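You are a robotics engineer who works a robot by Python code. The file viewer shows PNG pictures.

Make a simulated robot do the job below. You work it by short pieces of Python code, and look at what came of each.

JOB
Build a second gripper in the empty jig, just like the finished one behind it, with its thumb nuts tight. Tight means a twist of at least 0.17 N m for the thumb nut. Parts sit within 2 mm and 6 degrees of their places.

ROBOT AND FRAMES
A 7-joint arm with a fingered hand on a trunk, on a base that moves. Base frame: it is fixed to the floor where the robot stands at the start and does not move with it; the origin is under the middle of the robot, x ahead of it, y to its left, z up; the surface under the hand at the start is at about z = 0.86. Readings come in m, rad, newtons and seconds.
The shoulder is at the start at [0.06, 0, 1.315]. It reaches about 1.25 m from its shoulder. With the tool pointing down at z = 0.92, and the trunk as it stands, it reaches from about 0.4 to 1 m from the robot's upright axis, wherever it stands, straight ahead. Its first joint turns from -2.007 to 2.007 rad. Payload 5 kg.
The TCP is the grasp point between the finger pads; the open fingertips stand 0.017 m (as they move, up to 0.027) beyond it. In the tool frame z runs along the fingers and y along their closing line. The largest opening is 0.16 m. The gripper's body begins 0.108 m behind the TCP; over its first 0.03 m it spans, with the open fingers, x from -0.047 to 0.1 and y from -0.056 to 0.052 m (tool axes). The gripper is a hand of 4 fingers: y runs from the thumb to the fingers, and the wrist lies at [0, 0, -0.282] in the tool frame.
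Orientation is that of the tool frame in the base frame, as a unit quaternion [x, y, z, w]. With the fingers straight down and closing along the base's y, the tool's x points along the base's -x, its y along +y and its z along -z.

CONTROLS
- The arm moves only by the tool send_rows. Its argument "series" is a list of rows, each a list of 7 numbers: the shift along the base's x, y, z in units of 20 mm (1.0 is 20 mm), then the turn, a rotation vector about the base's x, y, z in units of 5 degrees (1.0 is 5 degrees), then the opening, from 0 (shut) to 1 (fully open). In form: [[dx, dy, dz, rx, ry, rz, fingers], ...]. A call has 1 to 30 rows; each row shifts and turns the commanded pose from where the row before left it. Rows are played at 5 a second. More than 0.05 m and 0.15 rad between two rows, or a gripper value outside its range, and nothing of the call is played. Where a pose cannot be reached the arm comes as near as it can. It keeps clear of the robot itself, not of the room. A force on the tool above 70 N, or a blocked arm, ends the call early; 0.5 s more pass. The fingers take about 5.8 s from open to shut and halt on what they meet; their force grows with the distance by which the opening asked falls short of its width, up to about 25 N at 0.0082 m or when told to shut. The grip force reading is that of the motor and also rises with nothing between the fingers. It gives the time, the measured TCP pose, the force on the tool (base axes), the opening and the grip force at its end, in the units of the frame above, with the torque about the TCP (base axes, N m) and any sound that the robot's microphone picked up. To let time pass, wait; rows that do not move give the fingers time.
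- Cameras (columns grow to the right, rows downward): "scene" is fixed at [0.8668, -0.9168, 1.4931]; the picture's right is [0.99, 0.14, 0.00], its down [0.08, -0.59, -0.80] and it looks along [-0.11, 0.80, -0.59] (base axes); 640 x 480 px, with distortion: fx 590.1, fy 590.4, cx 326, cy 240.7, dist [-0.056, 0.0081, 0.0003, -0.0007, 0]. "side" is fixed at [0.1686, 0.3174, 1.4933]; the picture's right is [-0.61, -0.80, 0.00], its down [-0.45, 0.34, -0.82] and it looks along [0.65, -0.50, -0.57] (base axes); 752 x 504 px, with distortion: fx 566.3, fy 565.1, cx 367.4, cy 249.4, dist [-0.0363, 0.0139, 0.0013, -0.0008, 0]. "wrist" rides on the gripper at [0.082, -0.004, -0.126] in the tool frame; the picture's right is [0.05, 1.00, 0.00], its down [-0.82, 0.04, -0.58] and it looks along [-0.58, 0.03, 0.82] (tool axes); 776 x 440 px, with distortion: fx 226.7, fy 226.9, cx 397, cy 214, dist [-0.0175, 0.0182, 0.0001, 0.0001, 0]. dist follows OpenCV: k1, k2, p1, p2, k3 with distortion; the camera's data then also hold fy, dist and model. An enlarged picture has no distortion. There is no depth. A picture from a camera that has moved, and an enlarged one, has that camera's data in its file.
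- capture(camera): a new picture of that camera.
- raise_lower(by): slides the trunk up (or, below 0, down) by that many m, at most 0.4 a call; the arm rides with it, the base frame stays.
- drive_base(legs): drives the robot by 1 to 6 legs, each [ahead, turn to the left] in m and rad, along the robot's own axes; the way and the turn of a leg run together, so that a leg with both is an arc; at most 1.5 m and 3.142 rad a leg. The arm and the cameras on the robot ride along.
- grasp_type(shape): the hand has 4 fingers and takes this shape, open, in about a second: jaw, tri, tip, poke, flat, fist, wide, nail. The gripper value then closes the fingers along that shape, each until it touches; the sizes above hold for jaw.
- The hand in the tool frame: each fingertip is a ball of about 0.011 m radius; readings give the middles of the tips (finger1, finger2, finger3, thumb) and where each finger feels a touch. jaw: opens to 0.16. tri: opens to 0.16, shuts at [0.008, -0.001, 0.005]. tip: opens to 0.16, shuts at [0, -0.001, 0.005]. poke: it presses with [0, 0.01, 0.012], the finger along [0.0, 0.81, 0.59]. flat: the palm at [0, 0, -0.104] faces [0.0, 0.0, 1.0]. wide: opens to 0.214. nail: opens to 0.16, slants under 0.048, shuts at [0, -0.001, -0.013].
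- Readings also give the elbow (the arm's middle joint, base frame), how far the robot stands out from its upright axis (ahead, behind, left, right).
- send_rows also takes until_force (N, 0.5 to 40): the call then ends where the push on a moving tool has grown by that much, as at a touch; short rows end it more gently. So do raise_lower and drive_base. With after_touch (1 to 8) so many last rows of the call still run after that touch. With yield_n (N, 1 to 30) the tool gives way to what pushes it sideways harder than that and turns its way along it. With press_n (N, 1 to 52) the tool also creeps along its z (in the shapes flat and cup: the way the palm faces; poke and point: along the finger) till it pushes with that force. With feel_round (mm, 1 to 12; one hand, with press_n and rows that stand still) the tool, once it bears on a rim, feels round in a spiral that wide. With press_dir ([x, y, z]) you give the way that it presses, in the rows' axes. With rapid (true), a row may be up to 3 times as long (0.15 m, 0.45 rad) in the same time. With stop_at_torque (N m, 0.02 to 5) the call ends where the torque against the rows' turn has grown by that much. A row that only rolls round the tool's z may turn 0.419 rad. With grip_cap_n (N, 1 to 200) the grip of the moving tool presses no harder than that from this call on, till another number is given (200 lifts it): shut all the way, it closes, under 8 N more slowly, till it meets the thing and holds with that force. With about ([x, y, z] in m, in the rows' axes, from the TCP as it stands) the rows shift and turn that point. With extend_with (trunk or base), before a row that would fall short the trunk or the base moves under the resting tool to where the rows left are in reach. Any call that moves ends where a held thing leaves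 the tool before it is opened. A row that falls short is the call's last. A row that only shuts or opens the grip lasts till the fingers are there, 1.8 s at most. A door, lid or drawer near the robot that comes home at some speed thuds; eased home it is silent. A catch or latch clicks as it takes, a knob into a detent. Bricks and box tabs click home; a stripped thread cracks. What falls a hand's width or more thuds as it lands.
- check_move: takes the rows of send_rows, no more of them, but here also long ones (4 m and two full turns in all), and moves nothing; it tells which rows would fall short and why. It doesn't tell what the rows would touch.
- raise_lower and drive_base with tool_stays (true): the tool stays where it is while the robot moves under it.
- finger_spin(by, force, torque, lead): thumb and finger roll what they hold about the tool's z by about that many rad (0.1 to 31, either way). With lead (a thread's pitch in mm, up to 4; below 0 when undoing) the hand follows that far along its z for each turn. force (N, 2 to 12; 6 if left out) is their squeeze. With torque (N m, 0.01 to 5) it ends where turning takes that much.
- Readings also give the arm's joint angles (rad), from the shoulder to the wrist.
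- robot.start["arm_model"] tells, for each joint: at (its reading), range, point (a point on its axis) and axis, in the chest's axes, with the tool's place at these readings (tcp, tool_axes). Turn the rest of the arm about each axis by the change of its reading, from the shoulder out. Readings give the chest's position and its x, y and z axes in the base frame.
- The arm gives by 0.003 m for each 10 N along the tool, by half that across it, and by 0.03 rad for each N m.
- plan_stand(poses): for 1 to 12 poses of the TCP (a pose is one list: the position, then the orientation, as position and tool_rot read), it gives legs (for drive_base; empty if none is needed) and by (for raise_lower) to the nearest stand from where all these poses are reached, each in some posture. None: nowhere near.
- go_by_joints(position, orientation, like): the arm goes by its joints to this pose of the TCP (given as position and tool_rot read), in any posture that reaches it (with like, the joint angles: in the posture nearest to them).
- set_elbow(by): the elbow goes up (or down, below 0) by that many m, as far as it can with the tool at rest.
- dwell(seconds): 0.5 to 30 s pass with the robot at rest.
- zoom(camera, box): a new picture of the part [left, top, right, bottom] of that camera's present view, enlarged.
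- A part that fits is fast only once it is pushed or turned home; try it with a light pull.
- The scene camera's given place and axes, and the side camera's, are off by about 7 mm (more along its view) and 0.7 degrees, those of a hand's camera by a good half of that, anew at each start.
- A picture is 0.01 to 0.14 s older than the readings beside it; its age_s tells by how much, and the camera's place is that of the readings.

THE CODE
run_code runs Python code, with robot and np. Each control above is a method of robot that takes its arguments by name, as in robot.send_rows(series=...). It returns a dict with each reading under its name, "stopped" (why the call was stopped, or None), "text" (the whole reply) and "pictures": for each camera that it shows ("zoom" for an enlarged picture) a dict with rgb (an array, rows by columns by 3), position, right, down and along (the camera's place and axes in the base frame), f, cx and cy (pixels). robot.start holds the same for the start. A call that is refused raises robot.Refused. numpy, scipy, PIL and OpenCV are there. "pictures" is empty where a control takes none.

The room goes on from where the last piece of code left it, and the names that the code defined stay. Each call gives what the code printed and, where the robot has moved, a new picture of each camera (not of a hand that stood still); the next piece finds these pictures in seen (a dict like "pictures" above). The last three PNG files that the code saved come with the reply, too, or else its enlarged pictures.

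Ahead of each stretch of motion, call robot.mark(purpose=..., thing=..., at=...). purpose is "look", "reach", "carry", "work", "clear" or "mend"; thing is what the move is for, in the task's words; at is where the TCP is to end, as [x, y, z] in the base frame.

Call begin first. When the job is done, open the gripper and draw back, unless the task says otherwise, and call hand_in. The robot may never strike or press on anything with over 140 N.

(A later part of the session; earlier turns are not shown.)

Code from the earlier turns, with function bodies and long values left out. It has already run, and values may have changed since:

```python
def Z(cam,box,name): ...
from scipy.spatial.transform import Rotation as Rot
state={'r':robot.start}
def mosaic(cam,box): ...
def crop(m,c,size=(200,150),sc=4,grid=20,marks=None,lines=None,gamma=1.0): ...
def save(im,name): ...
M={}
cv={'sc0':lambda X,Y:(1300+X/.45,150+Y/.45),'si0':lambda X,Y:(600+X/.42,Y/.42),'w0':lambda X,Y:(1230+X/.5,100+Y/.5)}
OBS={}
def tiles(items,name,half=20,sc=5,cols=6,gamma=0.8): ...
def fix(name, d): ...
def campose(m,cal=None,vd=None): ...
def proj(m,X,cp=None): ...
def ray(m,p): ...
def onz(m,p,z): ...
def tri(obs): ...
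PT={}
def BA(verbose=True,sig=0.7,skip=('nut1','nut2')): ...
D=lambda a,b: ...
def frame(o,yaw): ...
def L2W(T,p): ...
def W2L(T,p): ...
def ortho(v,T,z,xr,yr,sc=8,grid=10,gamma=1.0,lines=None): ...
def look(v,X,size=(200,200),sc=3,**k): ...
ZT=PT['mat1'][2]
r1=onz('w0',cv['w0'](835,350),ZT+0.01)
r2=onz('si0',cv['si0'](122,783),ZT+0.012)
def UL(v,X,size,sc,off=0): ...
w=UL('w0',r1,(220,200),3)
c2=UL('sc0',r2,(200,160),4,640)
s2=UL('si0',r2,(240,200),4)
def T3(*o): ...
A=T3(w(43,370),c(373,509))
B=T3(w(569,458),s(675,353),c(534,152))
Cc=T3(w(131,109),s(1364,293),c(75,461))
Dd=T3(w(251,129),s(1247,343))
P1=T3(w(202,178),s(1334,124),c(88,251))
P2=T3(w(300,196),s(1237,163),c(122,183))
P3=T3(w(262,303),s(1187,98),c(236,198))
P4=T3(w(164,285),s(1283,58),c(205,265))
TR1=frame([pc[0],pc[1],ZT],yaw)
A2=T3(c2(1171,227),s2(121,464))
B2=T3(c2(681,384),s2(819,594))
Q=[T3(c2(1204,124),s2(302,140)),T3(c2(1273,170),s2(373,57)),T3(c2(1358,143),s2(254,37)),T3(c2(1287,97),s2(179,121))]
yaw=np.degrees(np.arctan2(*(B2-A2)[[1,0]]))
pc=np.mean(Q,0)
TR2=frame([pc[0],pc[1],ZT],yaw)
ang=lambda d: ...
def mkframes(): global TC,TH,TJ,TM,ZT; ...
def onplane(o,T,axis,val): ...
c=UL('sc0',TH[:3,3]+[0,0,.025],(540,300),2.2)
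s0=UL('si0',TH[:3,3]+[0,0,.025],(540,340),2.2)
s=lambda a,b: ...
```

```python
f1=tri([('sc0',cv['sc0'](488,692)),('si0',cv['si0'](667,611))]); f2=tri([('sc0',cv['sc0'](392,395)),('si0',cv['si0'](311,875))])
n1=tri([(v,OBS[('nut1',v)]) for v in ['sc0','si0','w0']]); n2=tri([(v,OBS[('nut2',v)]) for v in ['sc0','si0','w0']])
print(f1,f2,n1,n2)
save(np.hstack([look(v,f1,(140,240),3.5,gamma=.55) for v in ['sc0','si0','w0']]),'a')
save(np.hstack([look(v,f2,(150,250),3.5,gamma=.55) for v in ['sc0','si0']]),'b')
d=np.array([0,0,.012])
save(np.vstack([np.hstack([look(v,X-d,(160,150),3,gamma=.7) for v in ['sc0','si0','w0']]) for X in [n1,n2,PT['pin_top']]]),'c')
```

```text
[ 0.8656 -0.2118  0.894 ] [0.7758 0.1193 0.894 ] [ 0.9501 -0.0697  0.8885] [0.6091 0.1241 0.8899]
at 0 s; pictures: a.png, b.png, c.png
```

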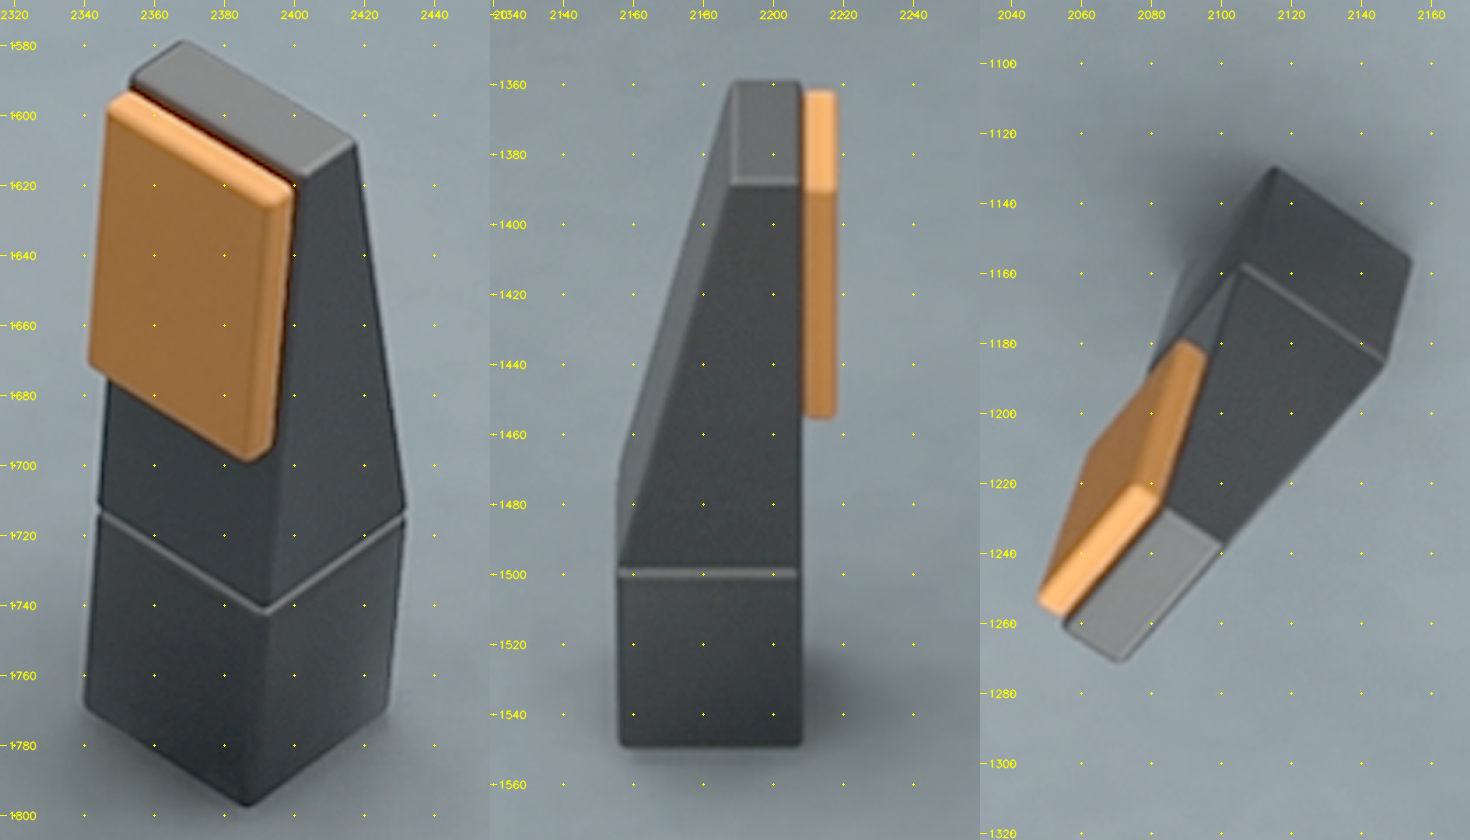

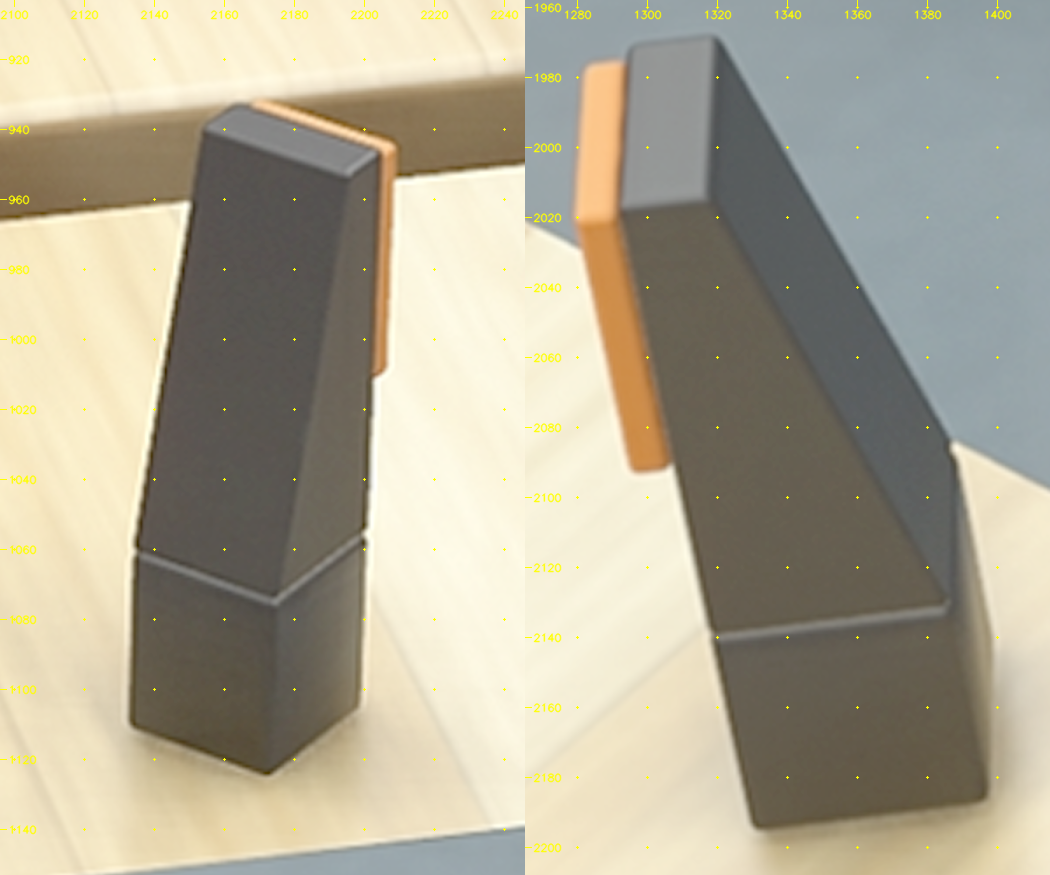

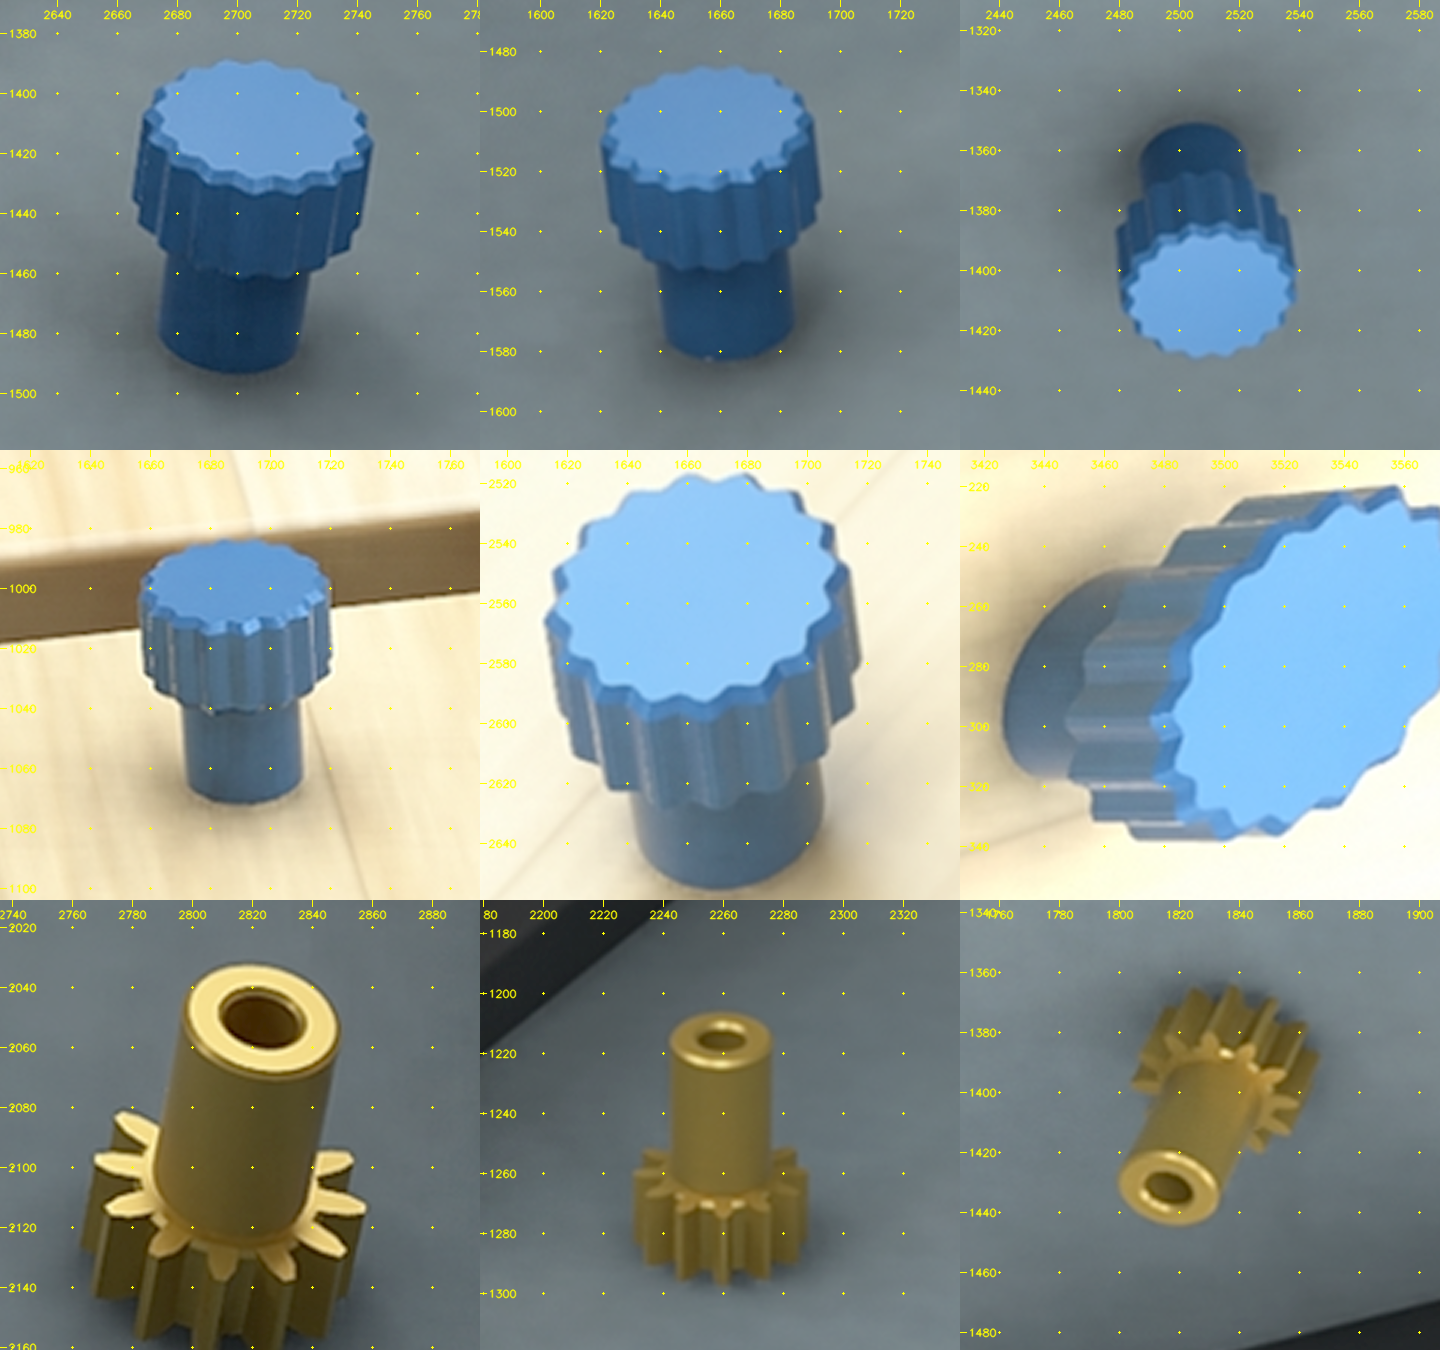

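```python
def ADD(n,*o):
    for v,p in o: OBS[(n,v)]=p
    PT[n]=tri([(k[1],OBS[k]) for k in OBS if k[0]==n]) if sum(k[0]==n for k in OBS)>1 else None
    if PT[n] is None: del PT[n]; return
    e=max(np.linalg.norm(proj(v,PT[n])-p) for v,p in o); print(n,np.round(PT[n]*1000,1),'err %.1f'%e)
c=UL('sc0',f1,(140,240),3.5); s=UL('si0',f1,(140,240),3.5,490); w=UL('w0',f1,(140,240),3.5,980)
ADD('f1a',c(129,80),s(801,181),w(1165,504))   # top, pad side
ADD('f1b',c(184,39),s(731,181),w(1226,546))   # top, back
ADD('f1c',c(358,142),s(732,80),w(1121,665))   # top, back
ADD('f1d',c(304,181),s(802,80),w(1060,627))   # top, pad side
ADD('f1e',c(98,511),s(802,573),w(1240,264))   # groove pad side
c=UL('sc0',f2,(150,250),3.5); s=UL('si0',f2,(150,250),3.5,525)
ADD('f2a',c(382,151),s(628,44)); ADD('f2b',c(347,180),s(716,34)); ADD('f2c',c(202,128),s(711,201)); ADD('f2d',c(238,101),s(621,212))
ADD('f2e',c(135,550),s(949,607)); ADD('f2f',c(275,603),s(954,443))
for i,(n,X,pp) in enumerate([('nut1',n1,[(257,122),(709,124),(1209,295)]),('nut2',n2,[(235,583),(699,586)])]):
    o=[UL(v,X-d,(160,150),3,480*j)(p[0],p[1]-450*i) for j,(v,p) in enumerate(zip(['sc0','si0','w0'],pp))]
    if n=='nut2': del OBS[('nut2','w0')]
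    ADD(n,*o)
w=UL('w0',r1,(220,200),3); s=UL('si0',r1,(250,200),3,660); c=UL('sc0',r1,(160,160),4)
ADD('r1A',w(43,370),c(373,509)); ADD('r1B',w(569,458),s(675,353),c(534,152)); ADD('r1C',w(131,109),s(1364,293),c(75,461))
ADD('r1p1',w(202,178),s(1334,124),c(88,251));ADD('r1p2',w(300,196),s(1237,163),c(122,183));ADD('r1p3',w(262,303),s(1187,98),c(236,198));ADD('r1p4',w(164,285),s(1283,58),c(205,265))
ADD('r2A',c2(1171,227),s2(121,464)); ADD('r2B',c2(681,384),s2(819,594))
ADD('r2p3',c2(1204,124),s2(302,140));ADD('r2p2',c2(1273,170),s2(373,57));ADD('r2p1',c2(1358,143),s2(254,37));ADD('r2p4',c2(1287,97),s2(179,121))
def fingerframe(n):
    a,b,c,d_=[PT[n+k] for k in 'abcd']
    y=(d_-a)+(c-b); yaw=ang(y)-90
    T=frame(np.r_[((a+d_)/2)[:2],ZT],yaw); T[:3,3]=L2W(T,[-7.5,0,0]); return T
TF1=fingerframe('f1');TF2=fingerframe('f2')
print(W2L(TF1,[PT['f1'+k] for k in 'abcde']).round(1),W2L(TF2,[PT['f2'+k] for k in 'abcdef']).round(1),ang(TF1[:,0]),ang(TF2[:,0]))
TP=frame(np.r_[PT['pin_top'][:2],ZT],0)
TN1=frame(np.r_[PT['nut1'][:2],ZT],0);TN2=frame(np.r_[PT['nut2'][:2],ZT],0)
save(np.vstack([np.hstack([ortho(v,T,z,(-15,15),(-15,15),13,5) for v in ['sc0','si0','w0']]) for T,z in [(TP,9.8),(TP,28),(TN2,26.5)]]),'a')
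save(np.vstack([ortho(v,TM,47.8,(-60,60),(-32,32),9,gamma=.7) for v in ['sc0','w0']]),'b')
save(np.vstack([look('w0',L2W(TM,[10,0,60]),(320,200),4,gamma=.6)]),'c')
```

```text
f1a [ 855.3 -211.2  924.6] err 0.8
f1b [ 859.  -206.2  924.8] err 0.6
f1c [ 872.  -216.3  924.7] err 0.4
f1d [ 868.3 -221.2  924.7] err 0.4
f1e [ 855.3 -211.2  883.2] err 0.6
f2a [786.3 121.2 924.7] err 0.2
f2b [783.6 115.8 924.5] err 0.7
f2c [768.8 123.5 924.6] err 0.6
f2d [771.6 128.9 924.7] err 1.1
f2e [764.3 114.3 883.5] err 0.8
f2f [778.7 106.6 883.3] err 0.1
nut1 [950.4 -69.8 889.2] err 0.7
nut2 [608.7 125.2 889.2] err 1.0
r1A [740.8  -5.4 873.2] err 0.1
r1B [746.6  47.6 873.3] err 0.5
r1C [716.8  -2.7 873.5] err 0.6
r1p1 [717.9  -1.7 892.8] err 0.3
r1p2 [719.    7.5 893.1] err 0.9
r1p3 [728.2   6.5 893.1] err 1.0
r1p4 [727.3  -2.6 892.8] err 0.2
r2A [958.2 195.3 873.2] err 0.4
r2B [916.2 162.3 873.2] err 0.0
r2p3 [958.4 178.1 893. ] err 0.0
r2p2 [964.1 171.1 892.9] err 0.3
r2p1 [971.4 176.8 892.9] err 0.2
r2p4 [965.6 184.  893. ] err 0.1
[[ 7.5 -8.2 61.2]
 [ 1.3 -8.3 61.4]
 [ 1.3  8.1 61.3]
 [ 7.5  8.2 61.2]
 [ 7.5 -8.2 19.8]] [[ 7.5 -8.3 61.3]
 [ 1.5 -8.4 61. ]
 [ 1.4  8.2 61.1]
 [ 7.5  8.3 61.3]
 [-8.8  8.  20. ]
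 [-9.  -8.3 19.9]] -127.52309030985548 62.58062406406768
at 0 s; pictures: a.png, b.png, c.png
```

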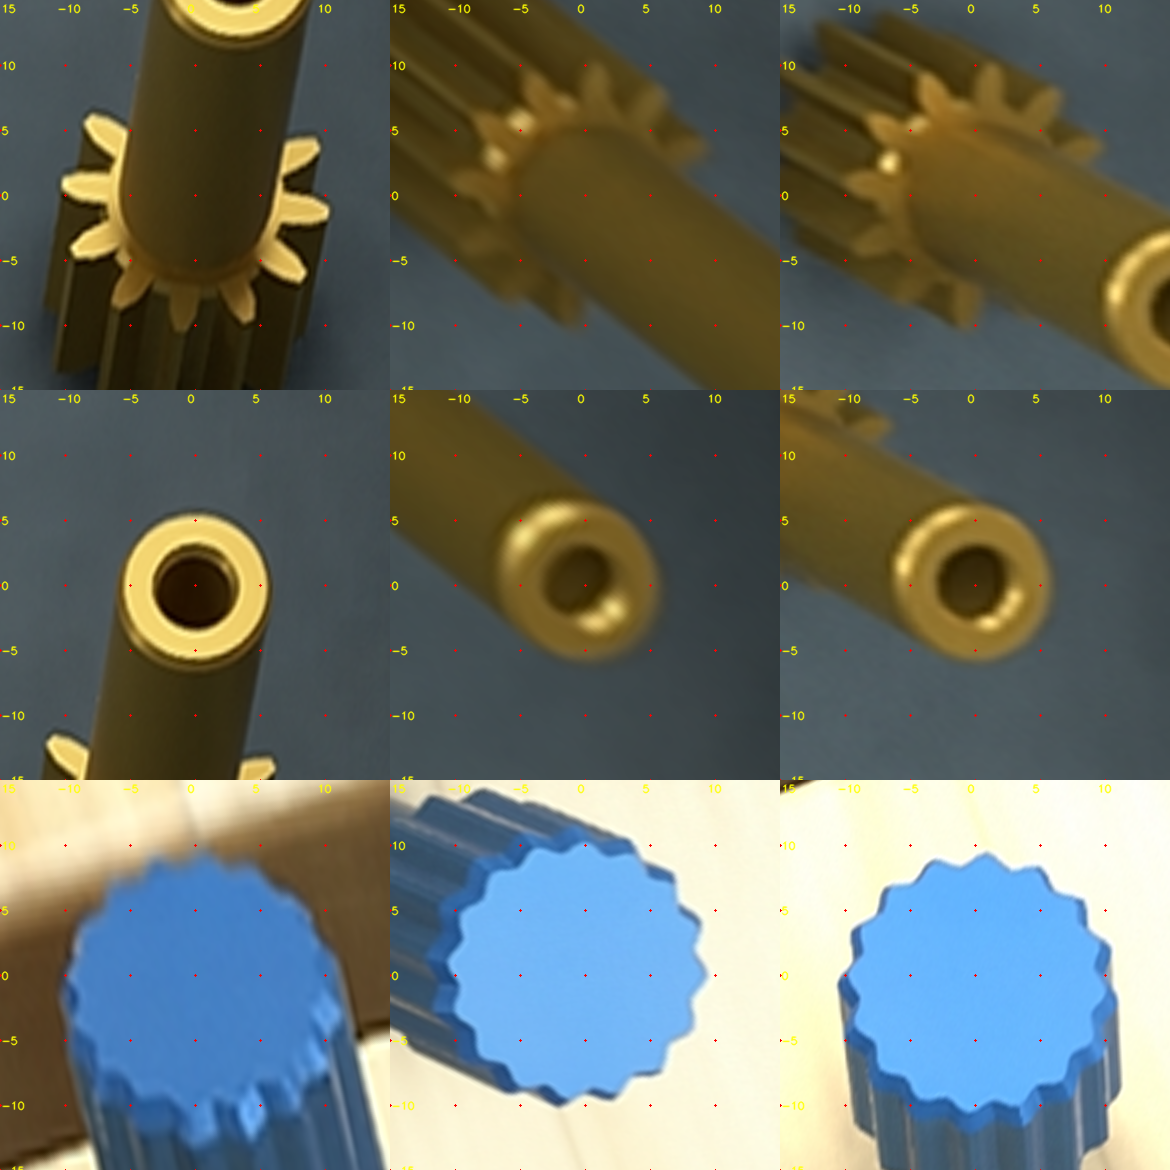

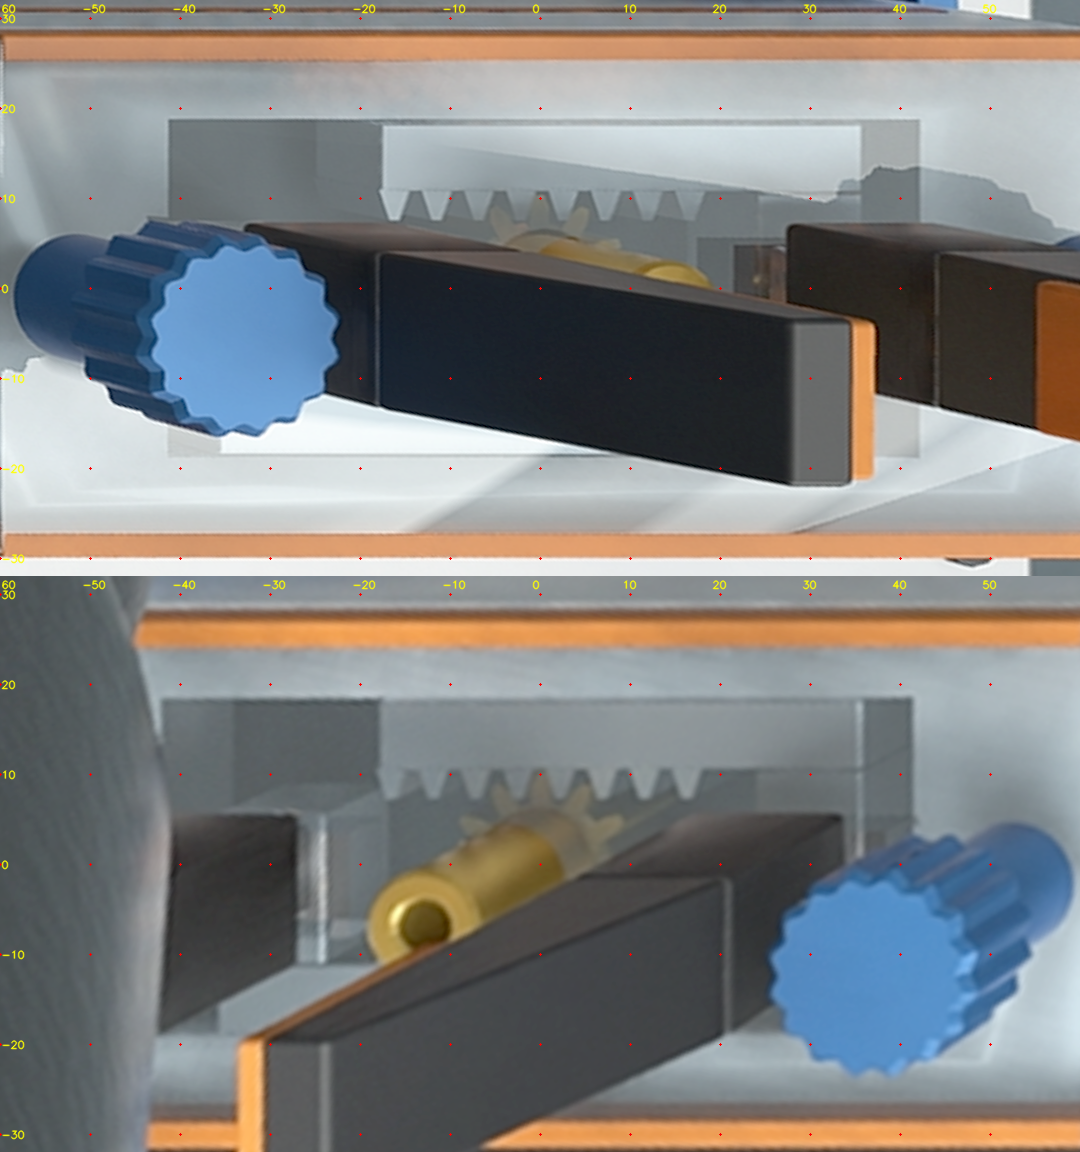

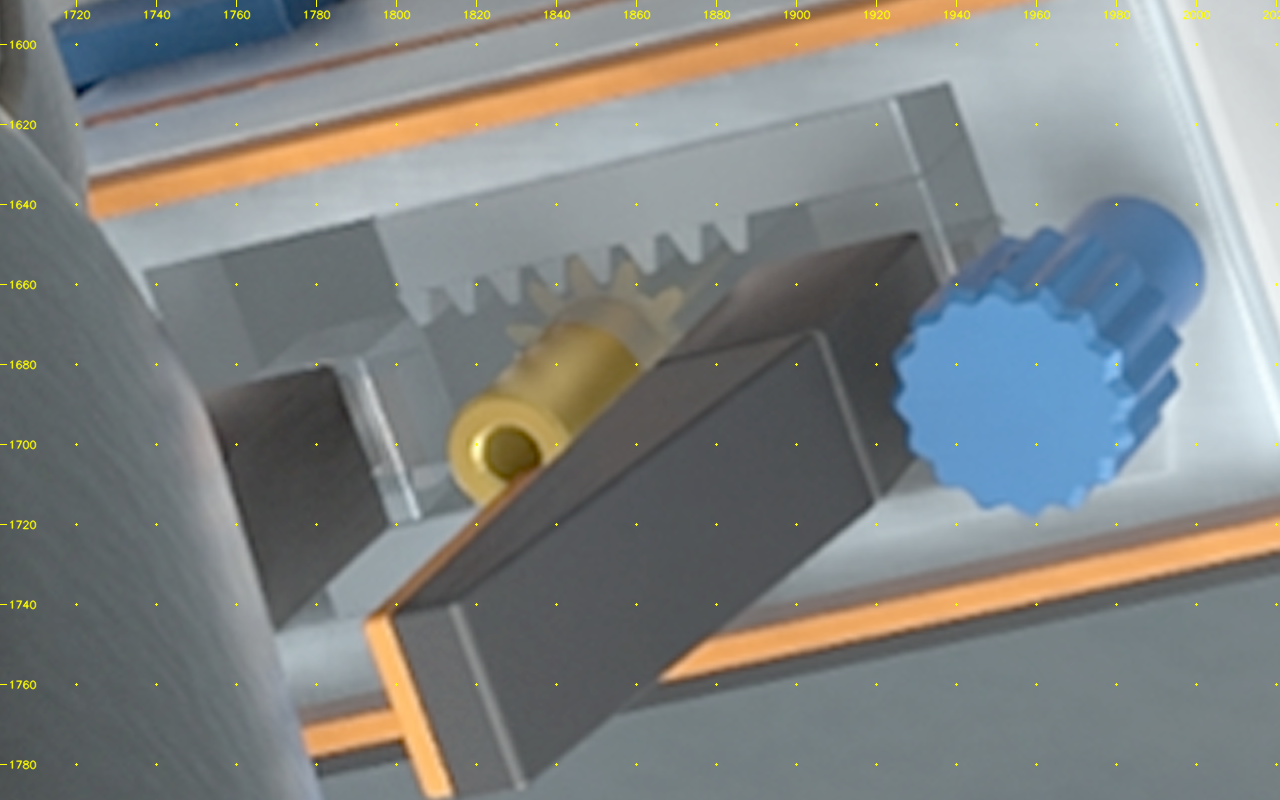

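```python
R0=Rot.from_quat([0,1,0,0])
def Q(psi): return (Rot.from_euler('z',psi,degrees=True)*R0)
poses={'H':([.909,.045,.89],30.5),'J':([.865,-.374,.90],-69.6),'r1':([.723,.002,.89],-6),'r2':([.965,.178,.89],38),'P':([.972,-.323,.89],-30),'n1':([.95,-.07,.89],-69),'n2':([.609,.125,.89],-69),'Jf':([.885,-.427,.95],-69.6),'Jf2':([.885,-.427,1.03],-69.6),'r2b':([.965,.178,.89],-142)}
r=robot.plan_stand(poses=[list(p)+Q(a).as_quat().tolist() for p,a in poses.values()]); print(r['text'])
p0=np.array(robot.start['position'])
for k,(p,a) in poses.items():
    r=robot.check_move(series=[list((np.array(p)-p0)/.02)+[0,0,a/5,0.5]]); print(k,r['text'])
```

```text
legs: [[0.225, 0.0]]
by: 0.0
H every row is in reach
fingertips at the last pose, as now bent (base frame): [[0.837, 0.107, 0.883], [0.863, 0.122, 0.883], [0.889, 0.137, 0.883], [0.955, -0.035, 0.886]]
J every row is in reach
fingertips at the last pose, as now bent (base frame): [[0.939, -0.315, 0.893], [0.949, -0.343, 0.893], [0.96, -0.371, 0.893], [0.779, -0.406, 0.896]]
r1 every row is in reach
fingertips at the last pose, as now bent (base frame): [[0.702, 0.094, 0.883], [0.732, 0.091, 0.883], [0.762, 0.088, 0.883], [0.713, -0.09, 0.886]]
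r2 every row is in reach
fingertips at the last pose, as now bent (base frame): [[0.886, 0.23, 0.883], [0.909, 0.249, 0.883], [0.933, 0.267, 0.883], [1.021, 0.105, 0.886]]
P would fall short: row 1 (row 1: the arm is stretched; short by 0.016 m and 0.017 rad; no clear posture reaches the last pose from here; it does with the base 0.1 m ahead and 0.0 to the left; it does with the tool turned by [0.14, -0.506, 0.0] rad about the base axes; with extend_with the robot looks for a place from which the rows are in reach)
fingertips at the last pose, as now bent (base frame): [[0.991, -0.23, 0.883], [1.017, -0.245, 0.883], [1.043, -0.26, 0.883], [0.926, -0.403, 0.886]]
n1 every row is in reach
fingertips at the last pose, as now bent (base frame): [[1.023, -0.01, 0.883], [1.034, -0.038, 0.883], [1.045, -0.066, 0.883], [0.864, -0.103, 0.886]]
n2 every row is in reach
fingertips at the last pose, as now bent (base frame): [[0.682, 0.185, 0.883], [0.693, 0.157, 0.883], [0.704, 0.129, 0.883], [0.523, 0.092, 0.886]]
Jf every row is in reach
fingertips at the last pose, as now bent (base frame): [[0.959, -0.368, 0.943], [0.969, -0.396, 0.943], [0.98, -0.424, 0.943], [0.799, -0.459, 0.946]]
Jf2 every row is in reach
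fingertips at the last pose, as now bent (base frame): [[0.959, -0.368, 1.023], [0.969, -0.396, 1.023], [0.98, -0.424, 1.023], [0.799, -0.459, 1.026]]
r2b every row is in reach
fingertips at the last pose, as now bent (base frame): [[1.044, 0.125, 0.883], [1.02, 0.107, 0.883], [0.997, 0.088, 0.883], [0.908, 0.25, 0.886]]
at 0 s; pictures: scene, wrist, side
```

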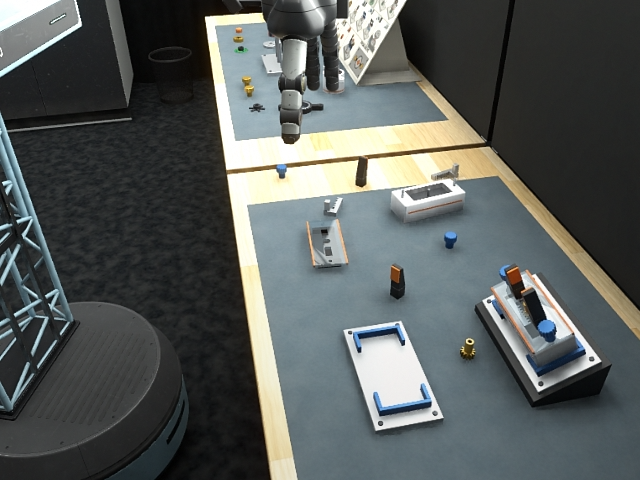

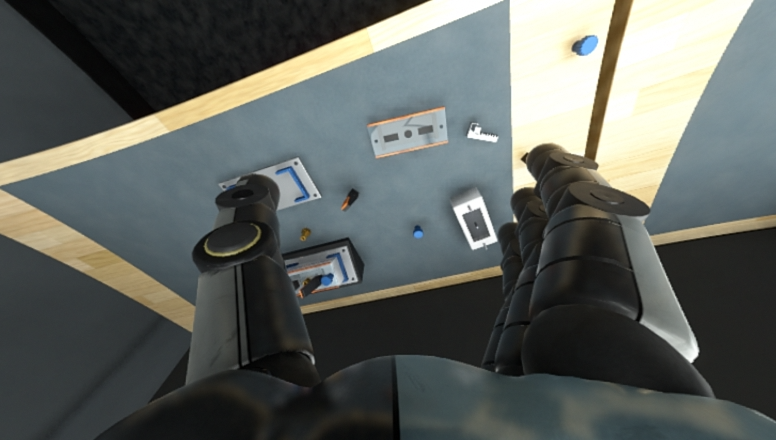

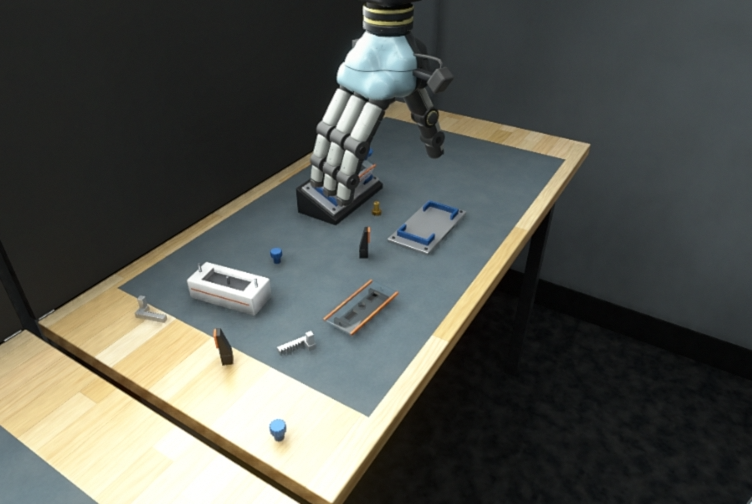

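```python
LOG=[]
def yawof(q):
    e=(Rot.from_quat(q)*R0.inv()); x=e.apply([1,0,0]); psi=np.degrees(np.arctan2(x[1],x[0]))
    t=(Rot.from_quat(q)*Q(psi).inv()).as_rotvec()
    return psi,np.degrees(t[:2])
def rep(r,full=False):
    state['r']=r; LOG.append({k:v for k,v in r.items() if k!='pictures'})
    if full: print(r['text']); return
    psi,t=yawof(r['tool_rot'])
    known={'stopped','text','time','position','tool_rot','wrist_force','wrist_torque','opening','finger_force','shape','fingertips','joint angles','elbow','trunk travel left (down, up)','robot x, y, heading','stands out','chest position','chest axes','pictures'}
    print('t',r['time'],'pos',np.round(np.array(r['position'])*1000,1),'psi %.2f'%psi,'tilt',t.round(2),'F',r['wrist_force'],'T',r['wrist_torque'],'open',r['opening'],'grip',r['finger_force'],'stopped',r['stopped'],{k:v for k,v in r.items() if k not in known})
robot.mark(purpose='reach',thing='gripper housing',at=[0.909,0.045,0.889])
r=robot.drive_base(legs=[[0.12,0.0]]); rep(r,True)
```

```text
time: 1.5
position: [0.8309, -0.1295, 1.14]
tool_rot: [0.0, 1.0, 0.0, -0.001]
wrist_force: [0.6, 1.0, -0.2]
wrist_torque: [0.03, 0.01, -0.02]
opening: 0.1602
finger_force: 0.2
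shape: jaw
fingertips: [[0.0299, 0.0896, 0.007], [0.0004, 0.0894, 0.0068], [-0.0294, 0.0901, 0.0069], [0.0, -0.0919, 0.0034]]
joint angles: [0.51, 0.602, 0.414, 1.778, -0.314, 0.827, -1.517]
elbow: [0.4643, -0.1359, 1.7059]
trunk travel left (down, up): [-0.67, 0.32]
robot x, y, heading: [0.1196, -0.0007, 0.007]
stands out: [0.768, 0.31, 0.35, 0.35]
chest position: [0.1219, -0.0003, 1.3144]
chest axes: [[1.0, 0.002, -0.0008], [-0.002, 1.0, 0.0], [0.0008, 0.0, 1.0]]
at 1 s; pictures: scene, wrist, side
```

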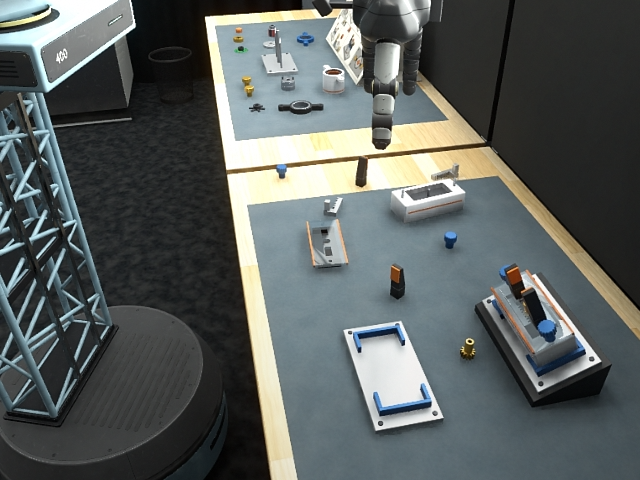

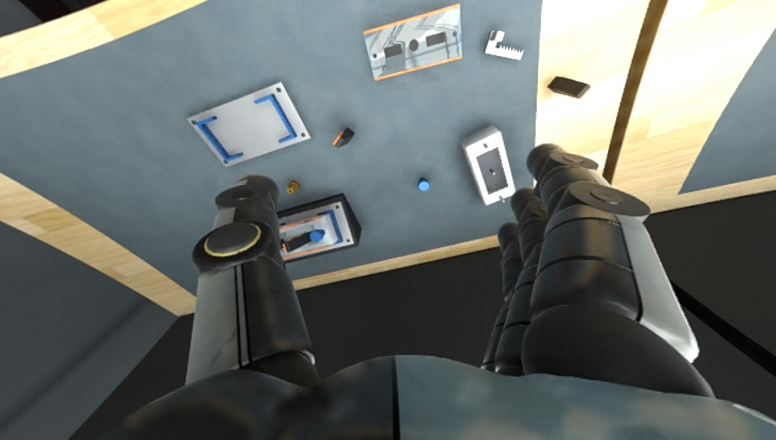

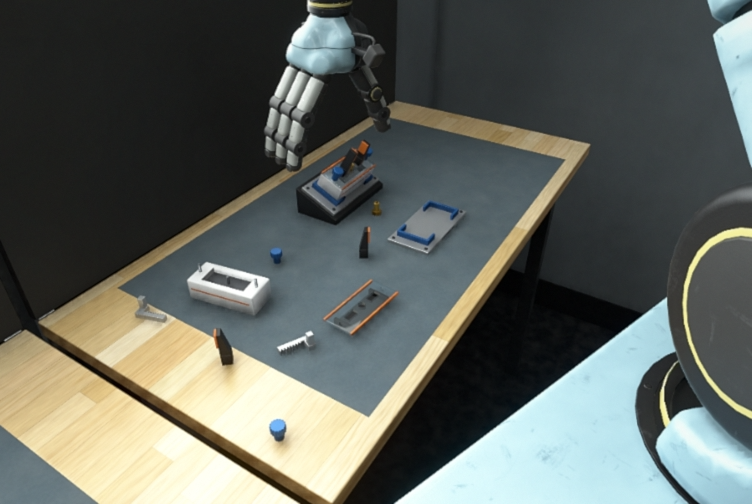

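```python
p=seen['wrist']; print({a:b for a,b in p.items() if a!='rgb'})
M['w1']=mosaic('wrist',[180,0,600,270])
M['si1']=mosaic('side',[280,130,400,225])
print(M['w1']['position'],M['w1']['R'])
def predict(v,names):
    out=[]
    for n in names:
        if n not in PT: continue
        p=proj(v,PT[n]); H,W=M[v]['rgb'].shape[:2]
        if 20<p[0]<W-20 and 20<p[1]<H-20 and M[v]['rgb'][int(p[1]),int(p[0])].sum()>0:
            OBS[(n,v)]=p; out.append((n,v))
    return out
PT['J4']=PT['J2']+PT['J3']-PT['J1'];PT['M4']=PT['M2']+PT['M3']-PT['M1']
it=predict('w1',['J1','J2','J3','J4','pin_top','sA','sB','sC','M1','M2','pk1','pk2','pk3','pk4','ch0','ch1','ch2','r1A','r1B','r1C','f1a','f1b','f1c','f1d','f2a','f2b','f2c','f2d'])
tiles(it,'a',25,4)
save(look('si1',L2W(TM,[0,0,55]),(520,480),2,grid=0,gamma=.7),'b')
save(ortho('w1',TM,47.8,(-60,60),(-32,32),9,gamma=.7),'c')
```

```text
{'position': array([ 0.7505, -0.1352,  1.2656]), 'right': array([-0.0526,  0.9987,  0.0012]), 'down': array([0.8147, 0.0423, 0.5783]), 'along': array([ 0.5774,  0.0314, -0.8158]), 'f': 226.7, 'cx': 397.0, 'cy': 214.0, 'fy': 226.9, 'dist': array([-0.0175,  0.0182,  0.0001,  0.0001,  0.    ]), 'model': 'radial', 'age_s': 0.097}
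[ 0.7505 -0.1352  1.2656] [[-0.0526  0.8147  0.5774]
 [ 0.9987  0.0423  0.0314]
 [ 0.0012  0.5783 -0.8158]]
at 1 s; pictures: a.png, b.png, c.png
```

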